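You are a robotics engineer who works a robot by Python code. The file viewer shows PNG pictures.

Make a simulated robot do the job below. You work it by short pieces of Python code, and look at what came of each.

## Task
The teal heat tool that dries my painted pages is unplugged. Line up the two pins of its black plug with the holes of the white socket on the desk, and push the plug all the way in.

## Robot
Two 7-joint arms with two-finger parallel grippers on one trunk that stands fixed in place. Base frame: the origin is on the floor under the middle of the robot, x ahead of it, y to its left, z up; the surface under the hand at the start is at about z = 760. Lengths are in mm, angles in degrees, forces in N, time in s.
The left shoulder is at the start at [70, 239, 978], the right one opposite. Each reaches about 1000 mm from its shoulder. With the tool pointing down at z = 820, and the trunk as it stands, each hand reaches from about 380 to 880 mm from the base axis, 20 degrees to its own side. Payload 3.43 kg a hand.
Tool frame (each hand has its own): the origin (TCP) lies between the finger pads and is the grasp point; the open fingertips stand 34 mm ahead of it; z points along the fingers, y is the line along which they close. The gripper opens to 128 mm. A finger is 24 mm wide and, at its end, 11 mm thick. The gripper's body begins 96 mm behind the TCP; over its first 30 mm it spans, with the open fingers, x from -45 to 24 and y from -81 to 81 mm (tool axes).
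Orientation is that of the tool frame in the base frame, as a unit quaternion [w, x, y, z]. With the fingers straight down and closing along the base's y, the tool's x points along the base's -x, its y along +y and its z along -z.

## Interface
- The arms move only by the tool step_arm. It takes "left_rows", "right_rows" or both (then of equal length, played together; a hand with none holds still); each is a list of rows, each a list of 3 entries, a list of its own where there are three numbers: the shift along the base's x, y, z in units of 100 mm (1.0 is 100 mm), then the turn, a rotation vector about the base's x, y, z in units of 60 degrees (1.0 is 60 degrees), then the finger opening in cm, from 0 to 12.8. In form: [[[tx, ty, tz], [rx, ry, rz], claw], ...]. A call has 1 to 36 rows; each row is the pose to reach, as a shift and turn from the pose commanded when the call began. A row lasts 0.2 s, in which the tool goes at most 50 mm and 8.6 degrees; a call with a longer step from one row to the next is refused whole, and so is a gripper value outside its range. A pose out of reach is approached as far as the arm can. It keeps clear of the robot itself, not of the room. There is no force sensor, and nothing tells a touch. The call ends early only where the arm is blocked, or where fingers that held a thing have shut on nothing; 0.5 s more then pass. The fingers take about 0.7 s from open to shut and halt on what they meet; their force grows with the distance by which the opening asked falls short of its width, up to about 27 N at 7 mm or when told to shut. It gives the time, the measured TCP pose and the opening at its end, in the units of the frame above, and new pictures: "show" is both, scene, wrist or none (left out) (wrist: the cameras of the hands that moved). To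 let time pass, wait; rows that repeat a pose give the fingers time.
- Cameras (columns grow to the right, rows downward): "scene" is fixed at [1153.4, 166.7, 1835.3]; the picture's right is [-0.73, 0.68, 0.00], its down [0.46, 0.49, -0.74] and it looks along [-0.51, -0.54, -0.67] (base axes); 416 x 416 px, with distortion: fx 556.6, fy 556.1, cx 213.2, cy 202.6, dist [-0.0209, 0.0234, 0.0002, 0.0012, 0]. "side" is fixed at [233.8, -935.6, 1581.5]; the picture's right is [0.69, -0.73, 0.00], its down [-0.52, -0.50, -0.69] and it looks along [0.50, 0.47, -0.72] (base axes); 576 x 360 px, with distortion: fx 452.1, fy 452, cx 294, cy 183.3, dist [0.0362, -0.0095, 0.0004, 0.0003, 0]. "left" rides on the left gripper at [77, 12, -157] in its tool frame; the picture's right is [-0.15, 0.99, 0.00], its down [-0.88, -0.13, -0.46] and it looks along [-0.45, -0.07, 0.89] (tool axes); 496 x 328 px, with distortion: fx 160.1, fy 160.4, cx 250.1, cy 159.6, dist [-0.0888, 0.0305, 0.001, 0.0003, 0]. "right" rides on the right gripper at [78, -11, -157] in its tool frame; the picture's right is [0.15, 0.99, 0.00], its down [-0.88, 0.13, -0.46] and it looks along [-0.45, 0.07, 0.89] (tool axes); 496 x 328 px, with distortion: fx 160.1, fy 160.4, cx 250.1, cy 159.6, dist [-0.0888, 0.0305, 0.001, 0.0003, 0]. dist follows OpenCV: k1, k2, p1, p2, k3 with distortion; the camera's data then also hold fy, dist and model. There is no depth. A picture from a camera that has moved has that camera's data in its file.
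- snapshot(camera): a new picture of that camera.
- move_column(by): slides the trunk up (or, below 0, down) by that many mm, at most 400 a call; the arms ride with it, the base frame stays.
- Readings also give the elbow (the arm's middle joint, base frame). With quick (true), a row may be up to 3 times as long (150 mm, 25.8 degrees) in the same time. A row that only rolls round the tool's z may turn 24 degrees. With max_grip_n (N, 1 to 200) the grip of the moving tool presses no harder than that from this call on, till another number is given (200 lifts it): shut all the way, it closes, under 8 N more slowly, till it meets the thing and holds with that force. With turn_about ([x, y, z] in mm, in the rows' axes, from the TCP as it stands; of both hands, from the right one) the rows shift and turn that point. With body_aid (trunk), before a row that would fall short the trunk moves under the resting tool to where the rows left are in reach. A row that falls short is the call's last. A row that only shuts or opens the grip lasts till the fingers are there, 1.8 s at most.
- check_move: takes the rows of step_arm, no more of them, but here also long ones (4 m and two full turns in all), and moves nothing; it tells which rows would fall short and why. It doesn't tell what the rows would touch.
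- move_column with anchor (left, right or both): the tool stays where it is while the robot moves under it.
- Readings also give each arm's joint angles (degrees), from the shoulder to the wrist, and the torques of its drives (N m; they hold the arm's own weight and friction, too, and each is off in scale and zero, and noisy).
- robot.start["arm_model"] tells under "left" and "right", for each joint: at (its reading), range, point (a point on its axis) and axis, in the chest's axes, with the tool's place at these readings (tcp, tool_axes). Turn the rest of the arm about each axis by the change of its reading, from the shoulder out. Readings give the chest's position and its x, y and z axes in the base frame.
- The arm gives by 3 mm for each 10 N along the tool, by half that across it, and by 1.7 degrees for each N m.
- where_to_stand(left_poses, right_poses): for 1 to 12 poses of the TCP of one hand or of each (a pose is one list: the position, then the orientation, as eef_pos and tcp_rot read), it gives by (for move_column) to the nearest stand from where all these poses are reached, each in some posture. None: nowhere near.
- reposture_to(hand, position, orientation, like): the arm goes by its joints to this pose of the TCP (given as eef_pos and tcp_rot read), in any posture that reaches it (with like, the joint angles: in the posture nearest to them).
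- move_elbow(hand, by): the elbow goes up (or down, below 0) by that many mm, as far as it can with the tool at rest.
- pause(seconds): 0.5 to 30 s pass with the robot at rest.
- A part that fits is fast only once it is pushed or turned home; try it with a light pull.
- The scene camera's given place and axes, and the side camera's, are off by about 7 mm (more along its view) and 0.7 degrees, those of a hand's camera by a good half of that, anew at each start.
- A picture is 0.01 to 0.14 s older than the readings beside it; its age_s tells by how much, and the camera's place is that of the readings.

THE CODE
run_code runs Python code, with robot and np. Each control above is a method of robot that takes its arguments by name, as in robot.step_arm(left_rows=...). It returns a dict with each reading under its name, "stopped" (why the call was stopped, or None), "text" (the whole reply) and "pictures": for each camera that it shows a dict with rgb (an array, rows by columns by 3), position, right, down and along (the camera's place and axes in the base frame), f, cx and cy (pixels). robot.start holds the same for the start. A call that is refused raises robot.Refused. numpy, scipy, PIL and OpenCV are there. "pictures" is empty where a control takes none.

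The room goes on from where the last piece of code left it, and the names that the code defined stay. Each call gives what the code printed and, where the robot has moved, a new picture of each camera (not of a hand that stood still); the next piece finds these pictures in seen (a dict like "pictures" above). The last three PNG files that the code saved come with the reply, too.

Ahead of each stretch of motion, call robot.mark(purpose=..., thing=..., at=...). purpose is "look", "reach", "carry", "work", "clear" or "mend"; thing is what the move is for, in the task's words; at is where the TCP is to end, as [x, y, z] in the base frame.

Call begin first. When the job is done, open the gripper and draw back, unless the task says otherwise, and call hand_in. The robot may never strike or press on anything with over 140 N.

Request:
begin()

```text
The code runs in /workdir/runs/start0.
t: 0.0
left_eef_pos: [596.0, -92.6, 1117.6]
left_tcp_rot: [0.0, 0.0, 1.0, 0.001]
left_finger_gap: 128.1
left_joint angles: [121.3, -5.7, -78.5, 49.4, -69.7, 115.1, -117.1]
left_joint torques: [24.11, 5.72, 5.78, -1.43, 0.05, 0.06, 0.12]
left_elbow: [430.8, 166.4, 1207.0]
right_eef_pos: [408.1, -627.1, 1072.2]
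right_tcp_rot: [-0.001, 0.0, 1.0, 0.0]
right_finger_gap: 127.8
right_joint angles: [4.9, 121.8, 8.6, 85.5, 121.5, -104.4, 0.7]
right_joint torques: [8.87, 24.09, 9.04, -4.32, 0.09, -0.08, 0.13]
right_elbow: [83.3, -601.2, 1209.1]
trunk travel left (down, up): [-458.0, 482.0]
chest position: [3.3, -2.9, 976.3]
chest axes: [[1.0, 0.0002, -0.0032], [-0.0002, 1.0, 0.0025], [0.0032, -0.0025, 1.0]]
at 0 s; pictures: scene, right, left, side
```

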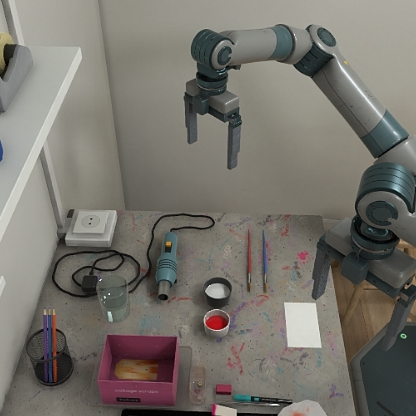

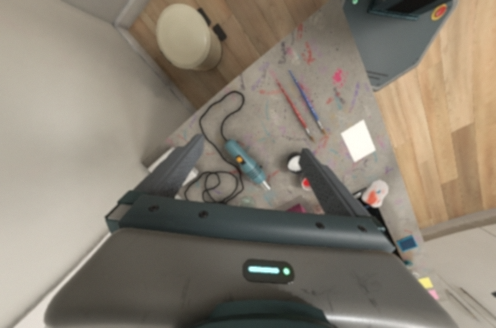

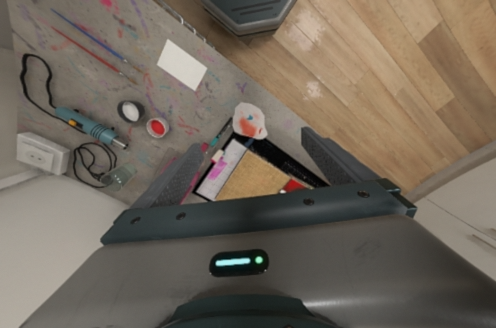

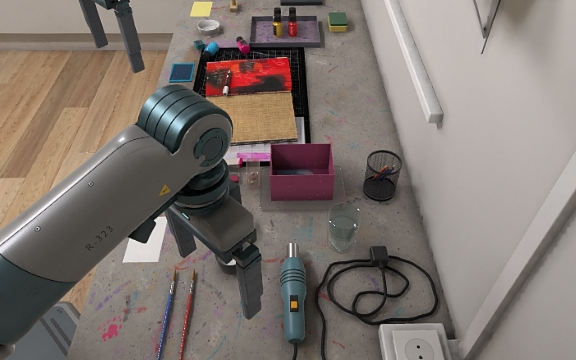

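```python
from PIL import Image
import cv2, os
S=robot.start
print(S.keys())
for k,v in S['pictures'].items():
    print(k,{a:(b if a!='rgb' else b.shape) for a,b in v.items()})
print(S['arm_model'])
def crop(p,box,s,name):
    im=Image.fromarray(p['rgb'] if isinstance(p,dict) else p).crop(box)
    im=im.resize((int(im.width*s),int(im.height*s)),Image.BICUBIC); im.save(name)
crop(S['pictures']['scene'],(30,190,190,330),6,'a.png')
crop(S['pictures']['side'],(300,200,480,360),6,'b.png')
crop(S['pictures']['left'],(0,100,160,220),6,'c.png')
```

```text
dict_keys(['stopped', 'text', 't', 'left_eef_pos', 'left_tcp_rot', 'left_finger_gap', 'left_joint angles', 'left_joint torques', 'left_elbow', 'right_eef_pos', 'right_tcp_rot', 'right_finger_gap', 'right_joint angles', 'right_joint torques', 'right_elbow', 'trunk travel left (down, up)', 'chest position', 'chest axes', 'pictures', 'arm_model'])
scene {'position': array([1153.4,  166.7, 1835.3]), 'right': array([-0.731 ,  0.6824,  0.    ]), 'down': array([ 0.4572,  0.4897, -0.7424]), 'along': array([-0.5067, -0.5427, -0.6699]), 'f': 556.6, 'cx': 213.2, 'cy': 202.6, 'fy': 556.1, 'dist': array([-0.0209,  0.0234,  0.0002,  0.0012,  0.    ]), 'model': 'radial', 'age_s': 0.038, 'rgb': (416, 416, 3)}
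right {'position': array([ 330.1, -639.7, 1229.1]), 'right': array([-1.464e-01,  9.892e-01,  4.000e-04]), 'down': array([0.881 , 0.1302, 0.4548]), 'along': array([ 0.4498,  0.0669, -0.8905]), 'f': 160.1, 'cx': 250.1, 'cy': 159.6, 'fy': 160.4, 'dist': array([-0.0888,  0.0305,  0.001 ,  0.0003,  0.    ]), 'model': 'radial', 'age_s': 0.022, 'rgb': (328, 496, 3)}
left {'position': array([ 519.3,  -79.5, 1274.7]), 'right': array([0.1466, 0.9892, 0.001 ]), 'down': array([ 0.8805, -0.1309,  0.4556]), 'along': array([ 0.4508, -0.0658, -0.8902]), 'f': 160.1, 'cx': 250.1, 'cy': 159.6, 'fy': 160.4, 'dist': array([-0.0888,  0.0305,  0.001 ,  0.0003,  0.    ]), 'model': 'radial', 'age_s': 0.02, 'rgb': (328, 496, 3)}
side {'position': array([ 233.8, -935.6, 1581.5]), 'right': array([ 0.6868, -0.7269,  0.    ]), 'down': array([-0.5249, -0.496 , -0.6917]), 'along': array([ 0.5027,  0.475 , -0.7222]), 'f': 452.1, 'cx': 294.0, 'cy': 183.3, 'fy': 452.0, 'dist': array([ 0.0362, -0.0095,  0.0004,  0.0003,  0.    ]), 'model': 'radial', 'age_s': 0.017, 'rgb': (360, 576, 3)}
{'left': {'at': [121.27, -5.71, -78.52, 49.45, -69.72, 115.11, -117.05], 'range': [[-66.0, 170.0], [-23.0, 147.0], [-147.0, 147.0], [2.0, 144.0], [-164.0, 164.0], [-115.0, 115.0], [-172.0, 172.0]], 'point': [[66.9, 165.8, 0.2], [66.9, 241.9, 0.0], [175.9, 229.3, 66.7], [424.4, 168.0, 226.5], [493.5, 99.6, 283.1], [587.3, -84.6, 381.5], [587.6, -84.8, 326.5]], 'axis': [[0.0, -1.0, 0.0025], [-0.5219, 0.0022, 0.853], [-0.8488, 0.0982, -0.5195], [0.4945, -0.2003, -0.8458], [-0.4096, 0.8046, -0.43], [0.8905, 0.455, 0.0031], [-0.0056, 0.0042, 1.0]], 'slides': [False, False, False, False, False, False, False], 'tcp': [588.6, -85.5, 145.6], 'tool_axes': [[-1.0, -0.0003, -0.0056], [-0.0002, 1.0, -0.0042], [0.0056, -0.0042, -1.0]]},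 'right': {'at': [4.9, 121.82, 8.59, 85.49, 121.52, -104.45, 0.66], 'range': [[-66.0, 170.0], [-23.0, 147.0], [-147.0, 147.0], [2.0, 144.0], [-164.0, 164.0], [-115.0, 115.0], [-172.0, 172.0]], 'point': [[66.9, -160.8, 1.0], [66.9, -237.0, 1.2], [60.8, -346.0, 68.9], [78.6, -597.8, 234.1], [178.7, -624.3, 278.1], [400.1, -621.5, 336.4], [400.4, -621.7, 281.4]], 'axis': [[0.0, -1.0, 0.0025], [-0.9961, -0.0002, -0.0887], [-0.0468, -0.8484, 0.5274], [-0.2232, 0.5235, 0.8223], [0.967, 0.0124, 0.2546], [0.0117, -0.9999, 0.004], [0.0053, -0.004, -1.0]], 'slides': [False, False, False, False, False, False, False], 'tcp': [401.3, -622.4, 100.4], 'tool_axes': [[-1.0, -0.0001, -0.0053], [-0.0001, 1.0, -0.004], [0.0053, -0.004, -1.0]]}}
at 0 s; pictures: a.png, b.png, c.png
```

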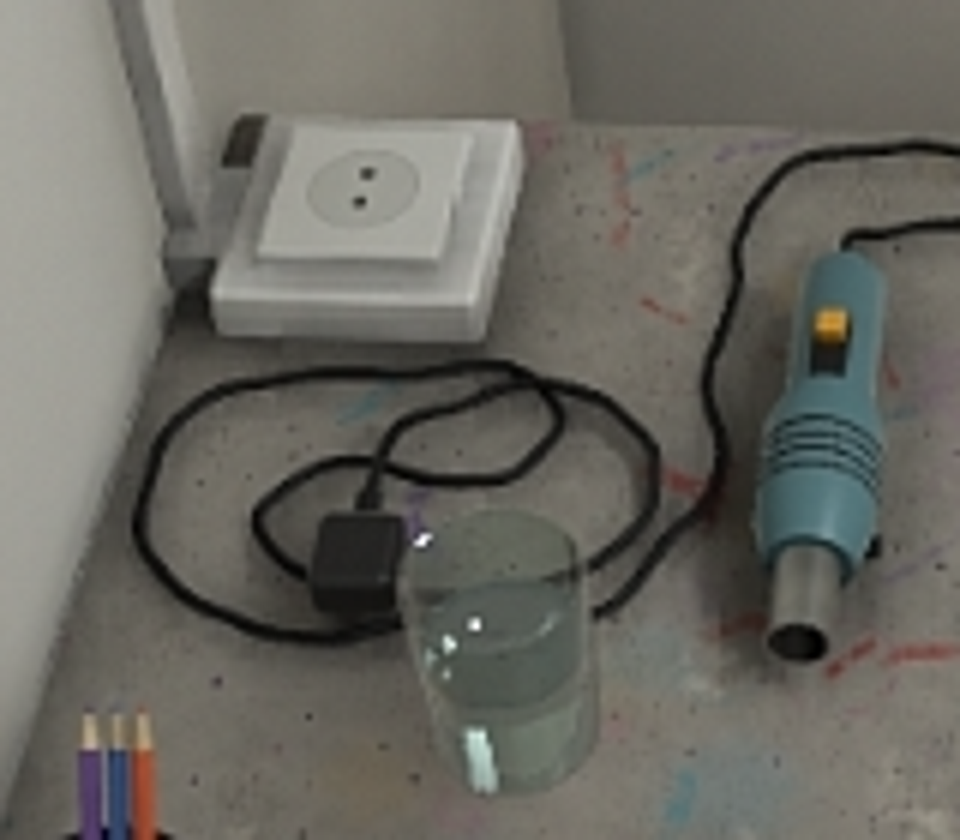

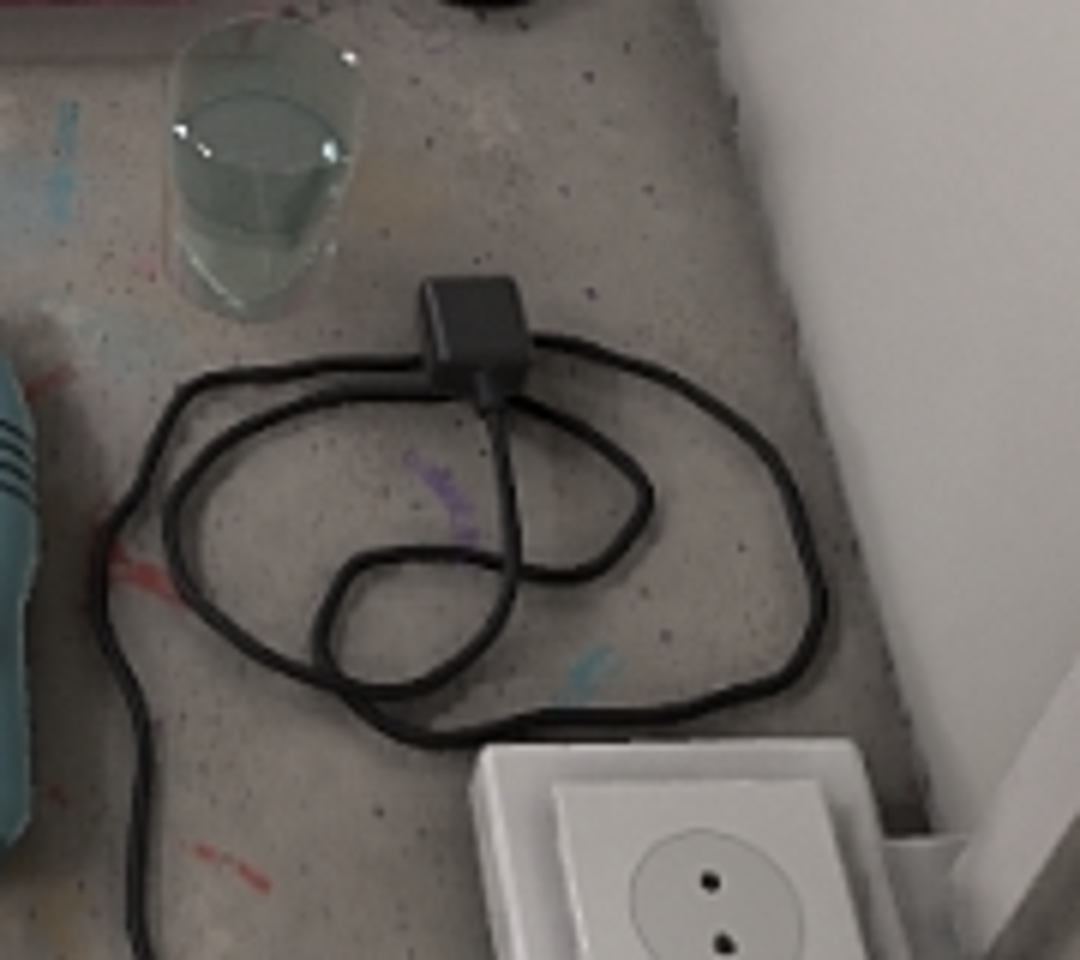

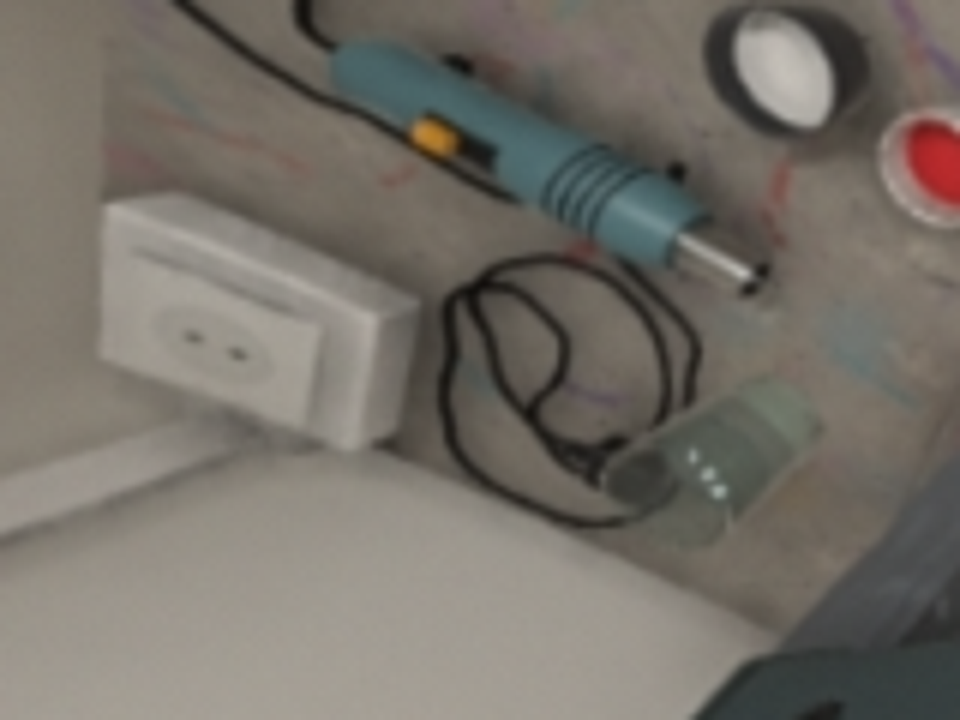

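```python
P0=S['pictures']
def KD(p): return np.array([[p['f'],0,p['cx']],[0,p['fy'],p['cy']],[0,0,1.]]),np.array(p['dist'],float)
def Rc(p): return np.array([p['right'],p['down'],p['along']],float)
def ray(p,uv):
    K,D=KD(p)
    n=cv2.undistortPointsIter(np.array([[uv]],float),K,D,None,None,(3,100,1e-9))[0,0]
    d=Rc(p).T@np.array([n[0],n[1],1.]); return np.array(p['position'],float),d/np.linalg.norm(d)
def proj(p,X):
    K,D=KD(p); X=np.atleast_2d(np.array(X,float))
    c=(X-p['position'])@Rc(p).T
    return cv2.projectPoints(c,np.zeros(3),np.zeros(3),K,D)[0][:,0]
def tri(*obs):
    A=np.zeros((3,3));b=np.zeros(3)
    for p,uv in obs:
        o,d=ray(p,uv);M=np.eye(3)-np.outer(d,d);A+=M;b+=M@o
    X=np.linalg.solve(A,b)
    return X.round(1),[ (proj(p,X)[0]-uv).round(1) for p,uv in obs]
def onz(p,uv,z):
    o,d=ray(p,uv);return (o+d*(z-o[2])/d[2]).round(1)
def c2(box,s,xy): return (box[0]+(xy[0]+.5)/s-.5, box[1]+(xy[1]+.5)/s-.5)
A=lambda x,y:(P0['scene'],c2((30,190),6,(x,y)))
B=lambda x,y:(P0['side'],c2((300,200),6,(x,y)))
C=lambda x,y:(P0['left'],c2((0,100),6,(x,y)))
print('h1',tri(A(359,202),B(710,881)),tri(A(359,202),B(710,881),C(237,353)))
print('h2',tri(A(367,173),B(724,944)),tri(A(367,173),B(724,944),C(193,336)))
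print('plate',tri(A(257,256),B(820,781)),tri(A(441,259),B(556,784)))
print('box',tri(A(212,297),B(853,741)),tri(A(477,300),B(484,746)))
print('plugtop',tri(A(360,548),B(475,315)))
print('strain',tri(A(371,488),B(490,408)))
print('cord cross',tri(A(535,380),B(340,685)))
print('glass rim',tri(A(492,560),B(268,90)))
crop(P0['scene'],(70,265,115,310),20,'a.png')
crop(P0['side'],(358,235,403,280),20,'b.png')
crop(P0['right'],(160,130,280,220),8,'c.png')
```

```text
h1 (array([ 654.4, -855.9,  776.3]), [array([1.8, 0.3]), array([ 2.7, -0.5])]) (array([ 651. , -857.3,  784.6]), [array([ 2.1, -2.7]), array([ 3.3, -0.6]), array([ 4.5, -0. ])])
h2 (array([ 640.8, -869.5,  776.2]), [array([1.9, 0.3]), array([ 2.8, -0.5])]) (array([ 637.5, -870.8,  784.7]), [array([ 2.1, -2.7]), array([ 3.4, -0.7]), array([ 4.8, -0. ])])
plate (array([ 706.6, -862.2,  772.8]), [array([1.4, 0.3]), array([ 2. , -0.4])]) (array([ 647.7, -803.2,  774.3]), [array([1.4, 0.2]), array([ 1.9, -0.3])])
box (array([ 731.5, -862.1,  763.7]), [array([1.6, 0.3]), array([ 2.2, -0.4])]) (array([ 646.8, -778.1,  766.2]), [array([1.5, 0.2]), array([ 2. , -0.3])])
plugtop (array([ 770.8, -682.1,  780.5]), [array([1.4, 0.2]), array([ 1.6, -0.3])])
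strain (array([ 746.7, -708.5,  776.1]), [array([2. , 0.3]), array([ 2.3, -0.4])])
cord cross (array([ 644.7, -730.9,  749.1]), [array([3.6, 0.3]), array([ 4.7, -0.8])])
glass rim (array([ 758.6, -592.3,  842.1]), [array([1.9, 0.2]), array([ 2. , -0.4])])
at 0 s; pictures: a.png, b.png, c.png
```

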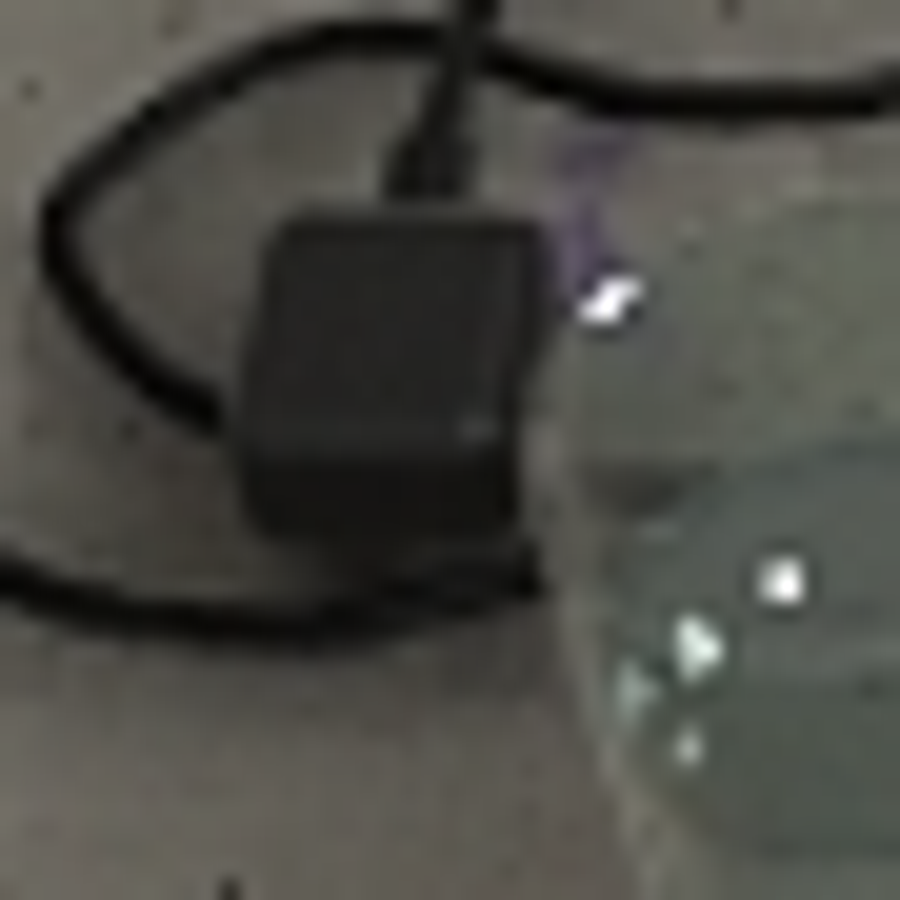

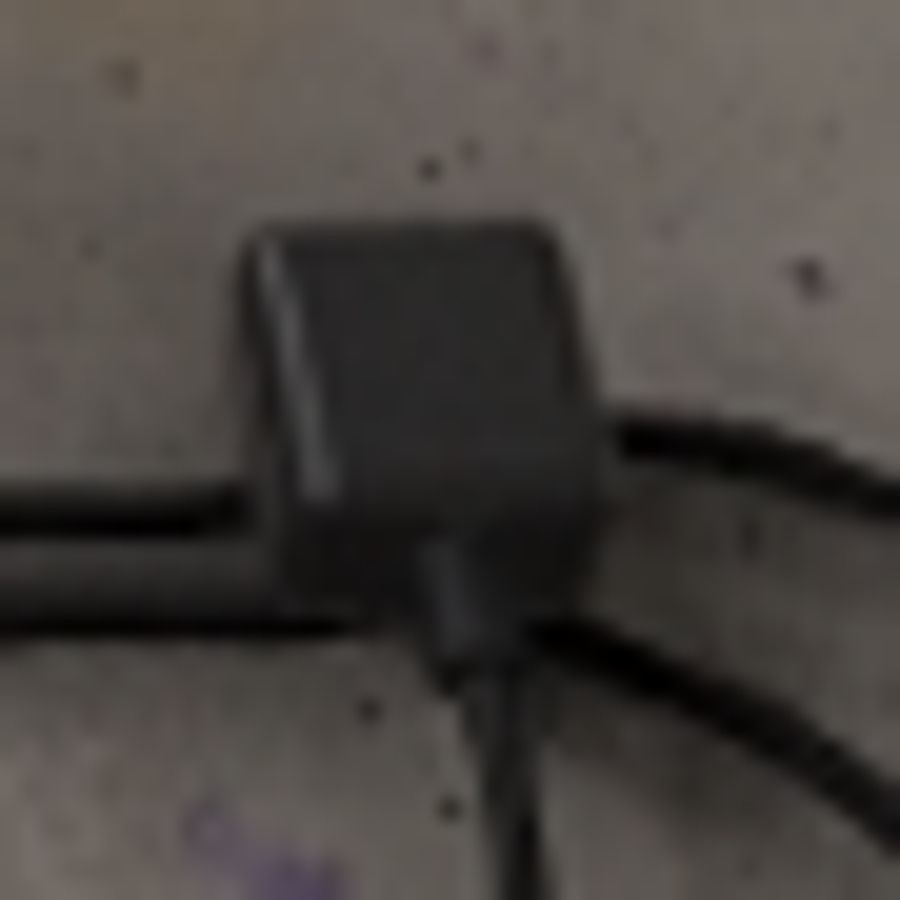

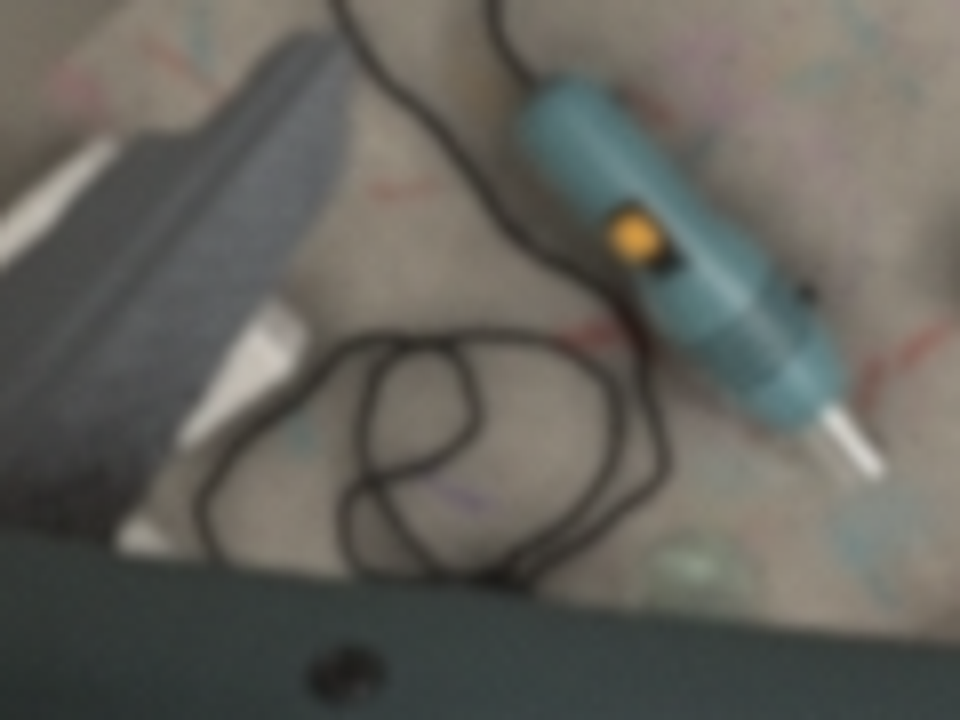

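```python
def avgsnap(cam,n=8):
    acc=[]
    for i in range(n):
        r=robot.snapshot(camera=cam); p=r['pictures'][cam]; acc.append(p['rgb'].astype(float))
    p=dict(p); p['rgbf']=np.mean(acc,0); p['rgb']=p['rgbf'].round().astype(np.uint8); return p
r=robot.snapshot(camera='scene'); print(r['text'], r.keys())
crop(P0['scene'],(0,0,416,416),3,'a.png')
crop(P0['side'],(0,0,576,360),2.5,'b.png')
crop(P0['right'],(100,0,440,260),4,'c.png')
```

```text
taken dict_keys(['stopped', 'text', 'taken', 'pictures'])
at 0 s; pictures: a.png, b.png, c.png
```

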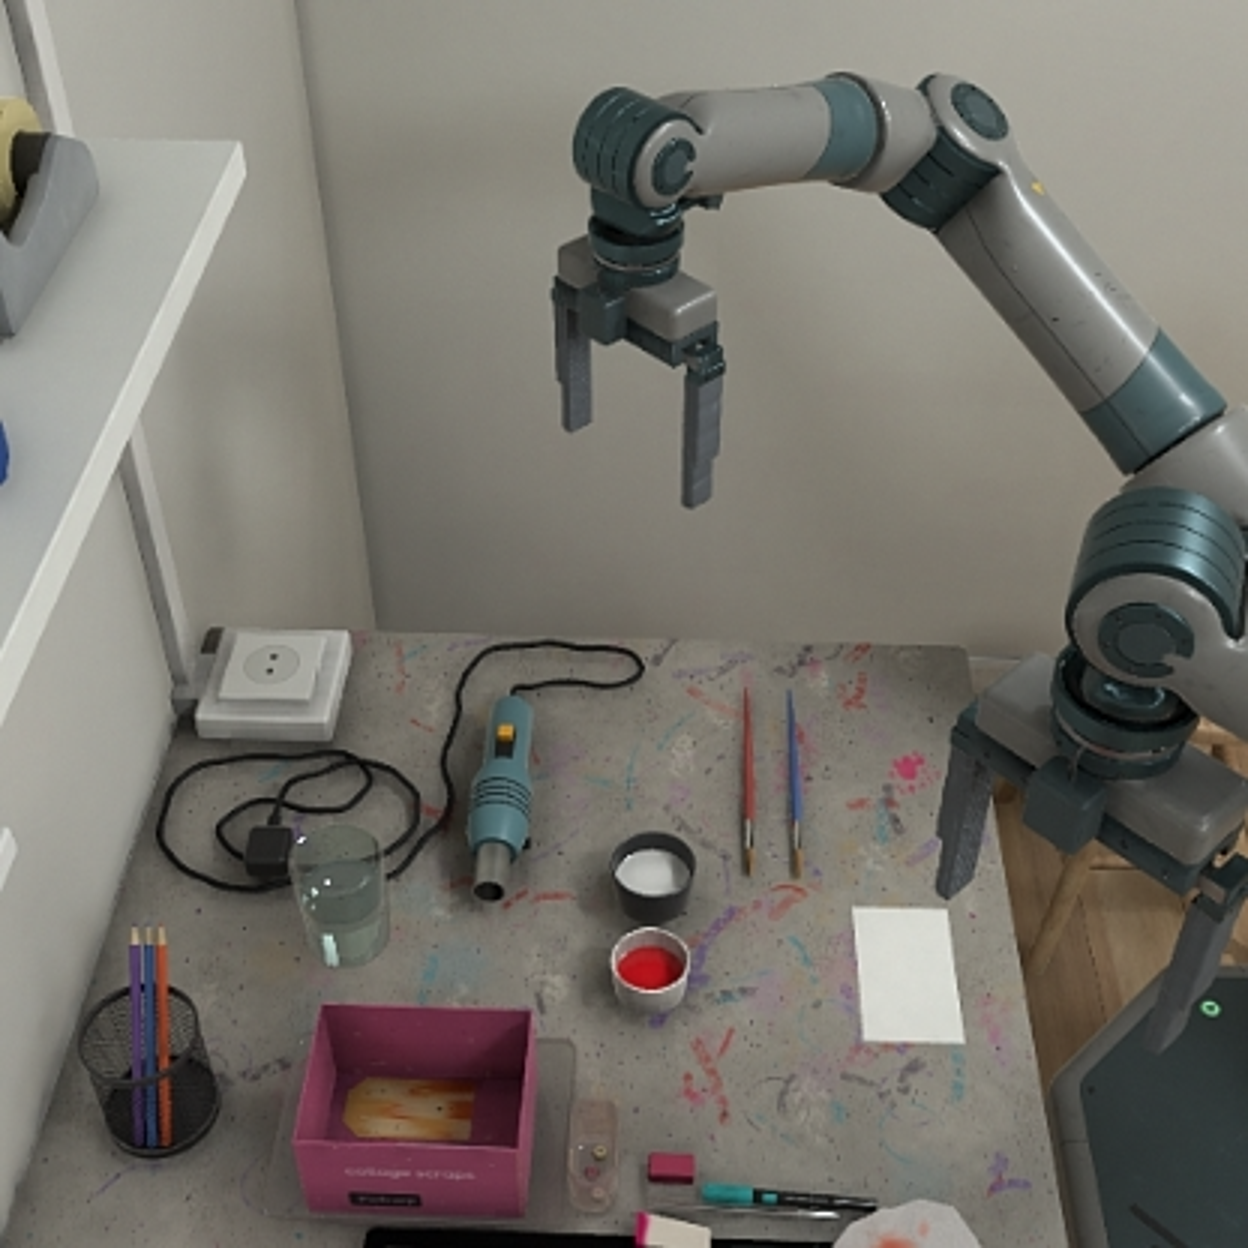

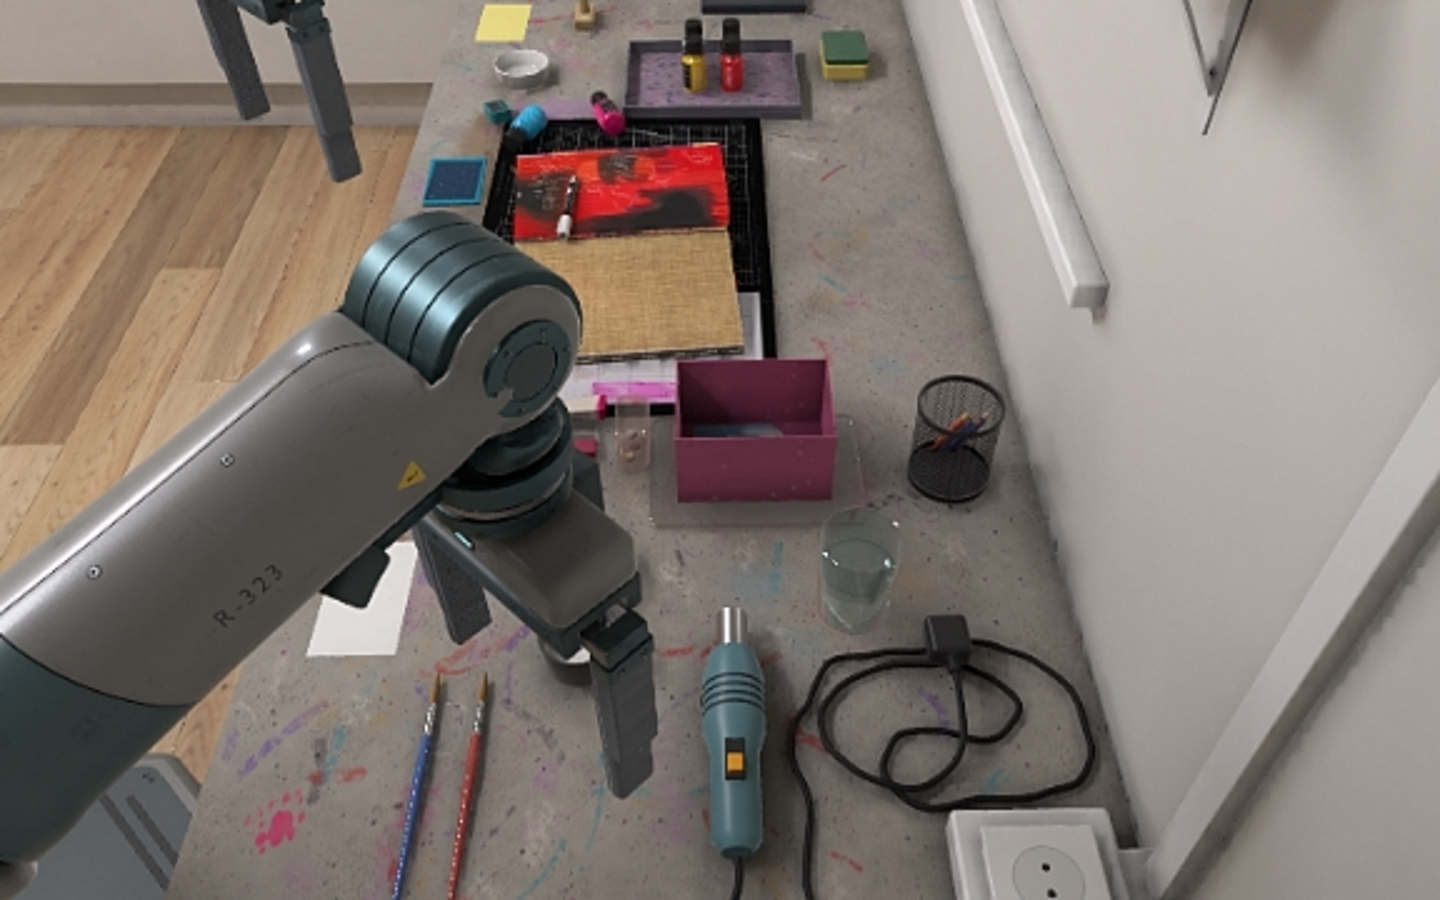

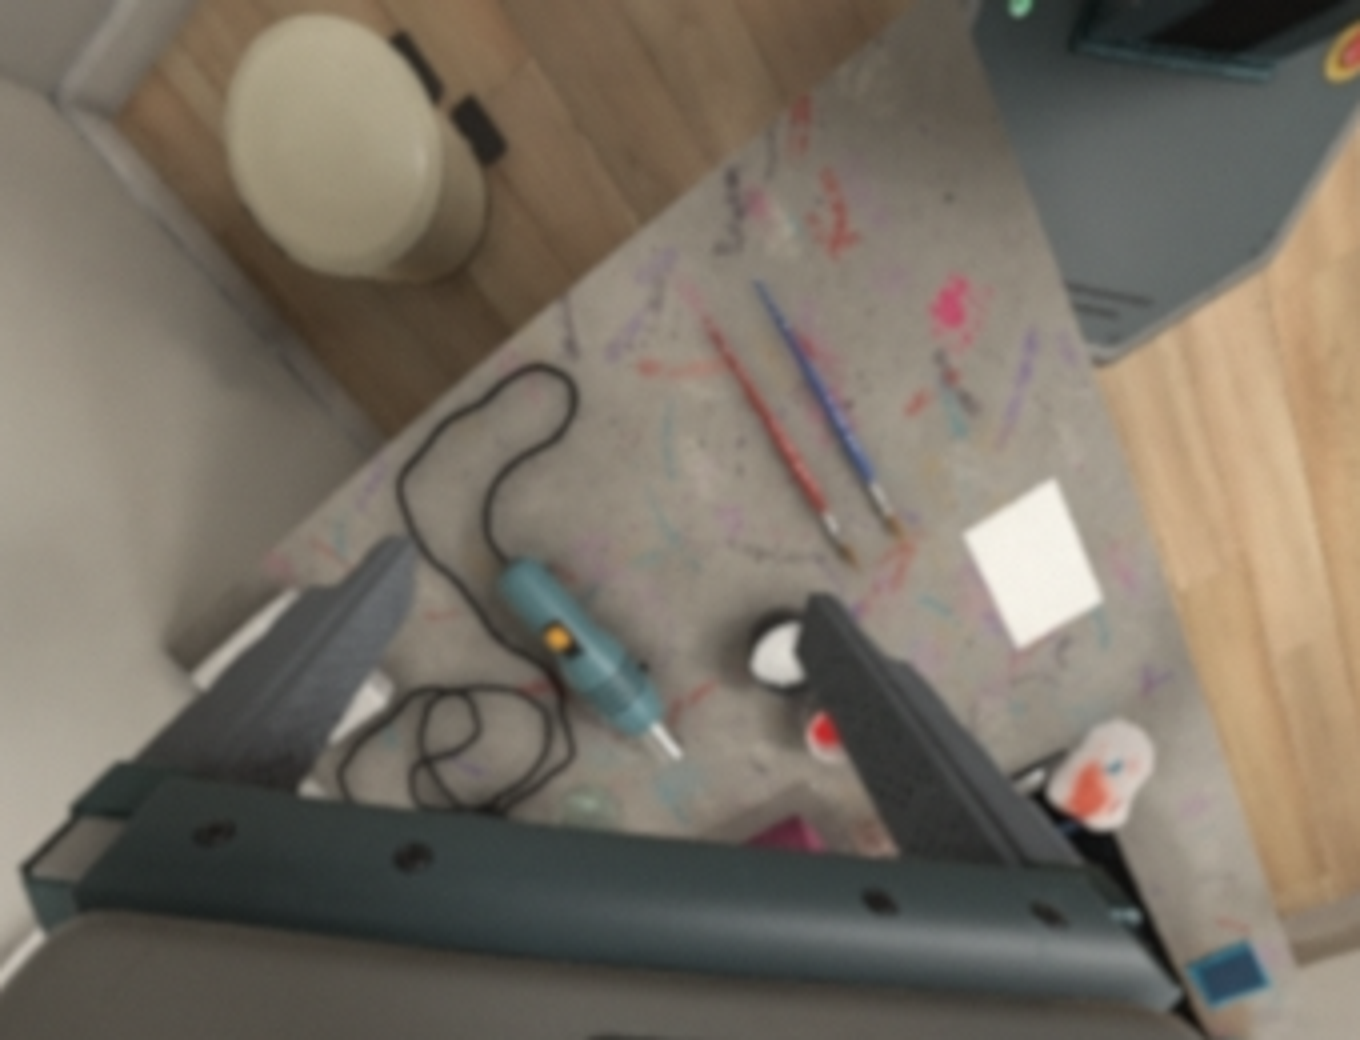

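```python
Q={c:avgsnap(c,10) for c in ['scene','side','left','right']}
for c in Q: print(c,np.abs(Q[c]['rgbf']-P0[c]['rgb']).mean(),Q[c]['position'])
def ortho(p,x0,x1,y0,y1,z,res=1.0):
    xs=np.arange(x0,x1,res);ys=np.arange(y1,y0,-res)
    X,Y=np.meshgrid(xs,ys)
    W=np.stack([X.ravel(),Y.ravel(),np.full(X.size,z)],1)
    uv=fproj(p,W).reshape(X.shape+(2,)).astype(np.float32)
    return cv2.remap(p['rgb'],uv[...,0],uv[...,1],cv2.INTER_CUBIC)
def fproj(p,W):
    c=(np.atleast_2d(W)-p['position'])@Rc(p).T
    x=c[:,0]/c[:,2];y=c[:,1]/c[:,2];k1,k2,p1,p2,k3=p['dist'];r2=x*x+y*y
    g=1+k1*r2+k2*r2*r2
    xd=x*g+2*p1*x*y+p2*(r2+2*x*x);yd=y*g+p1*(r2+2*y*y)+2*p2*x*y
    return np.stack([p['f']*xd+p['cx'],p['fy']*yd+p['cy']],1)
ims=[ortho(Q[c],150,950,-1000,-200,750) for c in Q]
Image.fromarray(np.vstack([np.hstack(ims[:2]),np.hstack(ims[2:])])).save('a.png')
crop(Q['left'],(0,0,340,240),4,'b.png')
```

```text
scene 0.6553986378205126 [1153.4  166.7 1835.3]
side 0.7582135738168722 [ 233.8 -935.6 1581.5]
left 4.628763850642539 [ 519.3  -79.5 1274.7]
right 3.4926755507474434 [ 330.1 -639.7 1229.1]
at 0 s; pictures: a.png, b.png
```

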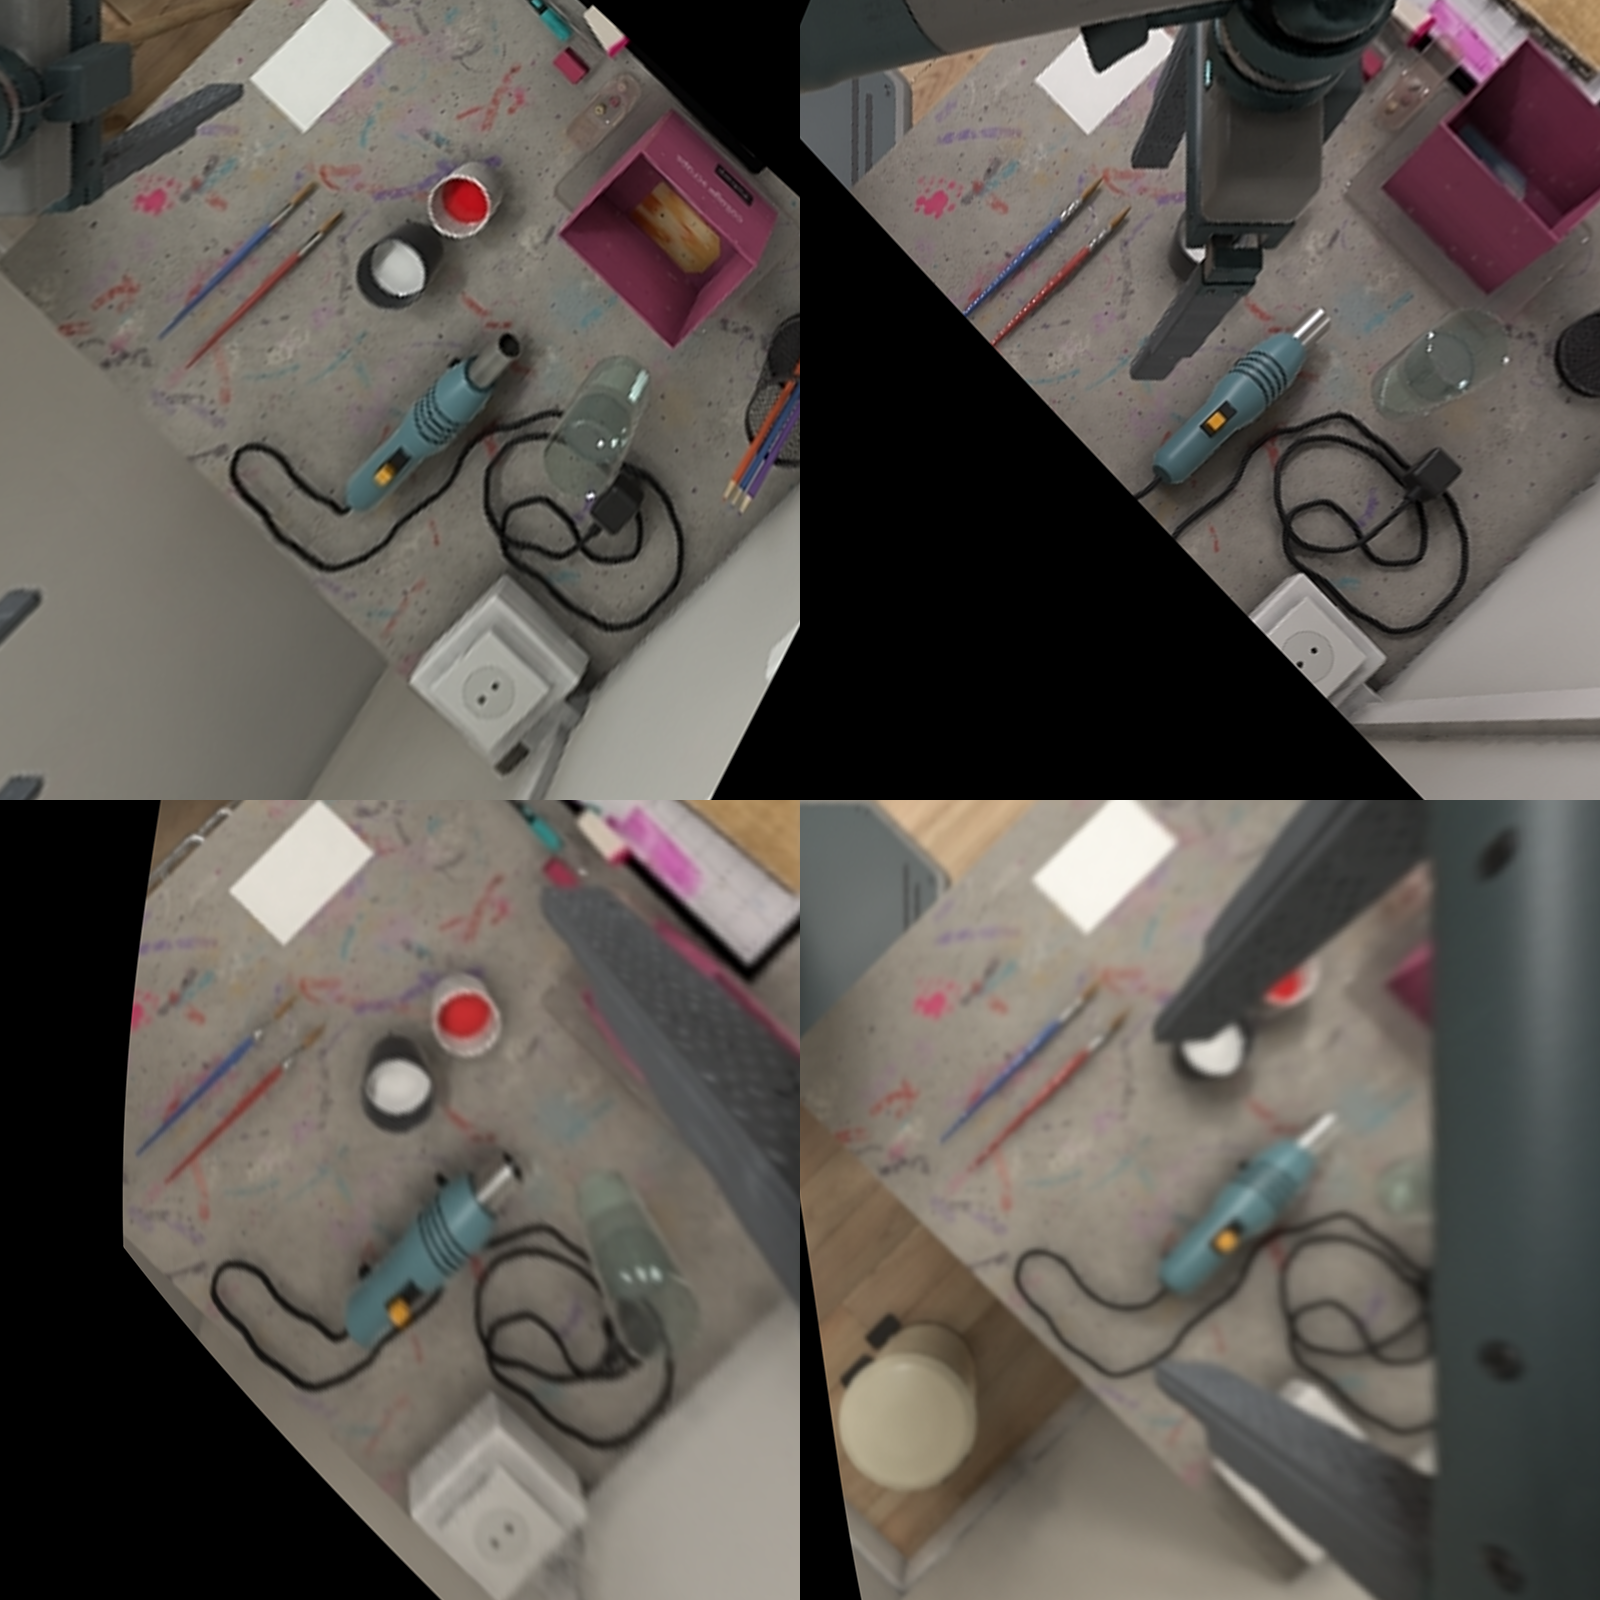

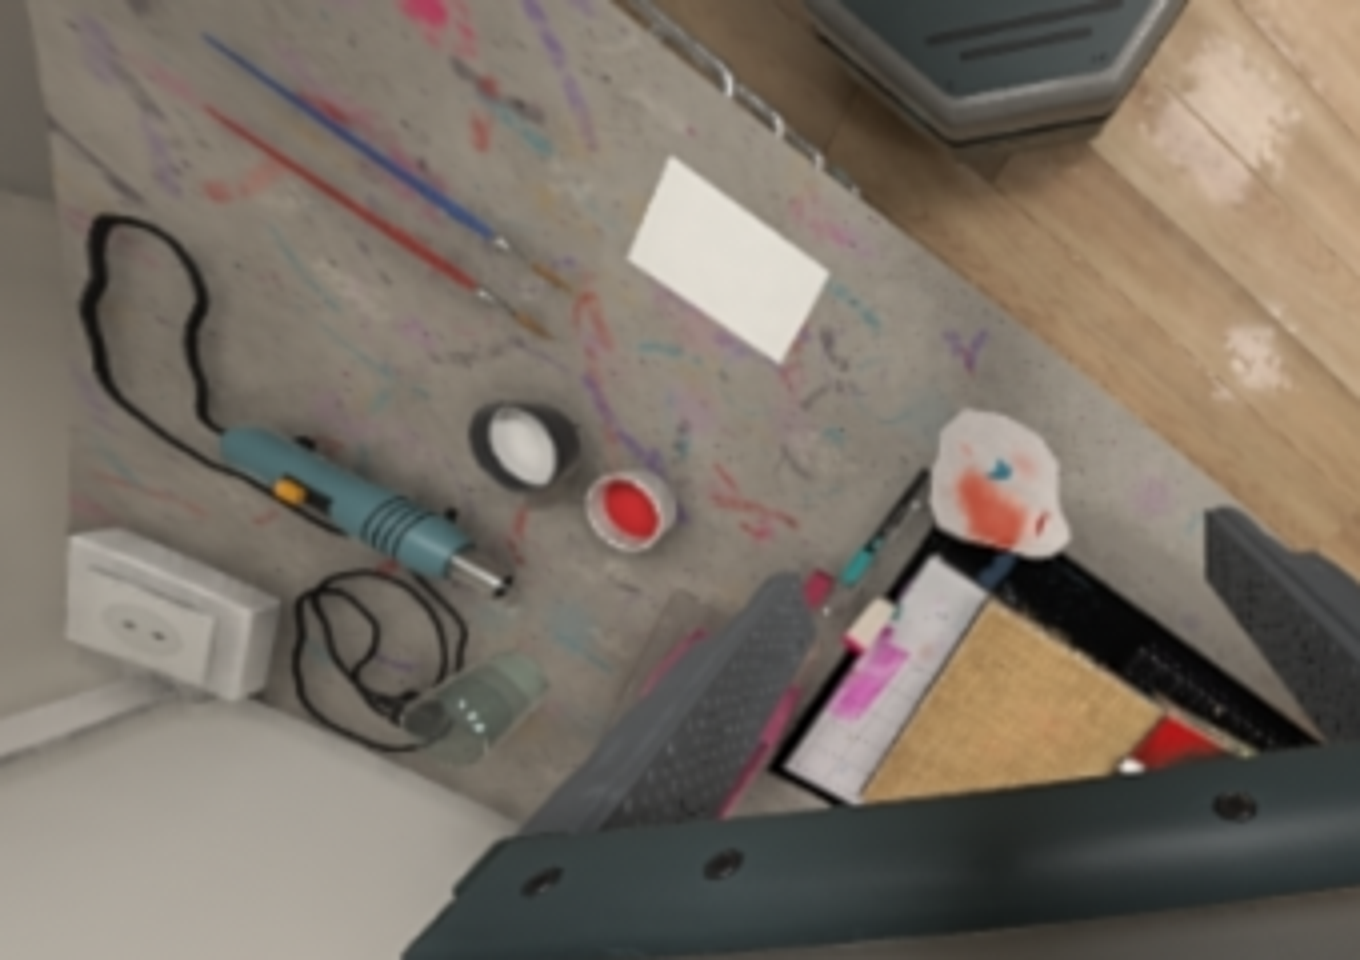

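```python
from scipy.optimize import least_squares
from scipy.spatial.transform import Rotation as Rot
def adj(p,d):
    # d: camera-frame translation (3), camera-frame rotation vector deg (3)
    q=dict(p);R=Rc(p)
    q['position']=np.array(p['position'])+R.T@np.array(d[:3])
    R2=Rot.from_rotvec(np.radians(d[3:6])).as_matrix()@R
    q['right'],q['down'],q['along']=R2
    return q
def prep(im,s=2.0):
    f=np.log(im.astype(np.float32)+10)
    L=f.mean(2,keepdims=True); f=np.concatenate([L*0.5,(f-L)[...,:2]*2],2)
    return cv2.GaussianBlur(f,(0,0),s)-cv2.GaussianBlur(f,(0,0),10)
def match(pa,pb,xy,z,h=28,sr=30,s=2.0):
    x,y=xy;m=20
    a=prep(ortho(pa,x-h-m,x+h+m+.5,y-h-m-.5,y+h+m,z),s)[m:-m,m:-m]
    H=h+sr
    b=prep(ortho(pb,x-H-m,x+H+m+.5,y-H-m-.5,y+H+m,z),s)[m:-m,m:-m]
    r=cv2.matchTemplate(b,a,cv2.TM_CCOEFF_NORMED)
    _,mx,_,(i,j)=cv2.minMaxLoc(r)
    if i in(0,r.shape[1]-1) or j in (0,r.shape[0]-1): return None,0
    di=(r[j,i-1]-r[j,i+1])/(2*(r[j,i-1]-2*r[j,i]+r[j,i+1]));dj=(r[j-1,i]-r[j+1,i])/(2*(r[j-1,i]-2*r[j,i]+r[j+1,i]))
    return (x+i+di-sr,y-(j+dj-sr)),mx
feat=[((152,200),'side right'),((195,190),'side left right'),((304,132),'side left right'),((250,78),'side left right'),((392,42),'left right'),((340,178),'left right'),((495,98),'left'),((475,303),'side left right'),((580,312),'side left right'),((433,532),'side left right'),((405,610),'left'),((115,295),'right'),((190,132),'right'),((230,378),'left right'),((295,345),'side left right'),((365,135),'left right'),((570,578),'side left right'),((505,445),'side left right'),((650,610),'side left'),((330,565),'left right'),((240,460),'left right')]
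obs=[]
for (u,v),cams in feat:
    xy=(150+u,-200-v); o={'scene':fproj(Q['scene'],[*xy,750])[0]}
    s=''
    for c in cams.split():
        m,sc=match(Q['scene'],Q[c],xy,750)
        if m is not None:
            s+=f' {c} {np.round(np.array(m)-xy,1)} {sc:.2f}'
            if sc>0.6:o[c]=fproj(Q[c],[*m,750])[0]
    print(xy,s)
    if len(o)>1: obs.append((xy,o))
```

```text
(302, -400)  side [-18.8  -2.3] 0.96 right [-20.1  -3.4] 0.97
(345, -390)  side [-18.5  -2.8] 0.96 left [-21.6 -13.9] 0.94 right [-19.4  -3.3] 0.97
(454, -332)  side [-15.6  -2.4] 0.98 left [-20.1 -12.9] 0.98 right [-17.   -2.6] 0.96
(400, -278)  side [-15.3  -1.4] 0.59 left [-21.3 -11.6] 0.60 right [-18.3  -0.4] 0.59
(542, -242)  left [-18.5 -10.8] 0.97 right [-14.7   0. ] 0.89
(490, -378)  left [-20.  -12.6] 0.96 right [-17.7  -2.6] 0.89
(645, -298)  left [-17.2 -10.5] 0.95
(625, -503)  side [-17.5  -4.1] 0.75 left [-15.8 -13.7] 0.85 right [-14.8  -3.7] 0.81
(730, -512)  side [-16.8  -5.8] 0.57 left [-14.4 -13.2] 0.45 right [-15.2  -3.7] 0.49
(583, -732)  side [ 8.8 16.2] 0.78 right [-15.2  -6. ] 0.88
(555, -810)  left [-17.4 -16.9] 0.93
(265, -495)  right [-21.9  -5.7] 0.97
(340, -332)  right [-21.8  -0.3] 0.25
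(380, -578)  left [-21.3 -16.2] 0.96 right [-19.2  -6.4] 0.97
(445, -545)  side [-19.4  -4.7] 0.95 left [-20.  -14.9] 0.95 right [-18.   -5.6] 0.94
(515, -335)  left [-18.8 -11.5] 0.97 right [-16.1  -1.4] 0.92
(720, -778)  side [-25.   3.] 0.78 left [ -8.6 -20.7] 0.77 right [-14.7  -0.9] 0.79
(655, -645)  side [-17.9  -4.8] 0.86 left [-14.  -16.8] 0.48 right [-13.2  -3.6] 0.81
(800, -810)  side [-17.5  -4.7] 0.95 left [-13.2 -17.9] 0.82
(480, -765)  left [-17.6 -18.7] 0.96 right [-14.2  -6.6] 0.90
(390, -660)  left [-19.7 -17.5] 0.95 right [-16.2  -5.5] 0.92
at 0 s; pictures: none, as the robot has not moved
```

```python
for xy,o in obs:
    if xy==(583,-732): o.pop('side',None)
obs=[(xy,o) for xy,o in obs if xy not in [(720,-778)]]
zoff={(800,-810):3,(480,-765):3,(390,-660):3,(655,-645):3}
cams=['scene','side','left','right']
sig={'scene':[5,5,8,.5,.5,.5],'side':[5,5,8,.5,.5,.5],'left':[2.5,2.5,4,.3,.3,.3],'right':[2.5,2.5,4,.3,.3,.3]}
def res(v):
    r=[];cs={}
    for i,c in enumerate(cams):
        d=v[6*i:6*i+6];cs[c]=adj(Q[c],d);r+=list(d/np.array(sig[c]))
    z=v[24]
    for k,(xy,o) in enumerate(obs):
        X=[v[25+2*k],v[26+2*k],z+zoff.get(xy,0)]
        for c,uv in o.items(): r+=list((fproj(cs[c],X)[0]-uv)/0.25)
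    return np.array(r)
v0=np.r_[np.zeros(24),750,np.array([xy for xy,o in obs]).ravel()]
sol=least_squares(res,v0,loss='soft_l1')
print(sol.x[:24].reshape(4,6).round(2),sol.x[24],np.std(sol.fun[24:]))
cov=np.linalg.inv(sol.jac.T@sol.jac);print(np.sqrt(np.diag(cov))[:27].round(2))
D={c:sol.x[6*i:6*i+6] for i,c in enumerate(cams)}
Qa={c:adj(Q[c],D[c]) for c in cams}
def tool(r,h):
    q=r[h+'_tcp_rot'];return np.array(r[h+'_eef_pos'],float),Rot.from_quat([q[1],q[2],q[3],q[0]]).as_matrix()
def overlay(p,box,s,segs=(),pts=(),gam=1):
    im=p['rgb']
    if gam!=1: im=(255*(p.get('rgbf',im)/255.)**gam).astype(np.uint8)
    im=np.array(Image.fromarray(im).crop(box).resize((int((box[2]-box[0])*s),int((box[3]-box[1])*s)),Image.BICUBIC))
    f=lambda X:((fproj(p,np.array(X,float))-box[:2]+.5)*s-.5)
    for sg in segs: cv2.polylines(im,[np.round(f(sg)*16).astype(np.int32)],False,(0,255,0),1,cv2.LINE_AA,4)
    for X in pts: cv2.circle(im,tuple(np.round(f(X)[0]*16).astype(int)),40,(255,0,0),1,cv2.LINE_AA,4)
    return im
def tips(r,h):
    t,R=tool(r,h);g=r[h+'_finger_gap']/2
    return [[t+R@np.array([x,sg*y,34]) for x,y in [(-12,g),(12,g),(12,g+11),(-12,g+11),(-12,g)]] for sg in(1,-1)]
T=tips(S,'left')+tips(S,'right')
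Image.fromarray(np.hstack([overlay(Qa['scene'],(170,100,260,190),8,T),overlay(Qa['scene'],(305,270,395,360),8,T)])).save('a.png')
Image.fromarray(np.hstack([overlay(Qa['side'],(175,235,265,325),8,T),overlay(Qa['side'],(70,0,160,90),8,T)])).save('b.png')
Image.fromarray(np.vstack([overlay(Qa['right'],(170,110,340,190),8,T),overlay(Qa['left'],(170,110,340,190),8,T)])).save('c.png')
```

```text
[[ 2.95 -3.56  9.32 -0.5  -0.17  0.17]
 [ 1.56 -2.67 -0.68  0.06  0.11  0.57]
 [ 1.64  1.13  1.45 -0.04  0.09 -0.1 ]
 [-0.85 -1.2   0.3   0.08  0.19 -0.  ]] 754.8429142957108 0.4776229659175593
[4.28 4.47 6.91 0.17 0.17 0.15 4.01 4.4  4.43 0.28 0.23 0.18 2.87 2.31
 3.02 0.16 0.17 0.17 2.36 2.44 2.85 0.21 0.2  0.18 4.43 2.66 2.32]
at 0 s; pictures: a.png, b.png, c.png
```

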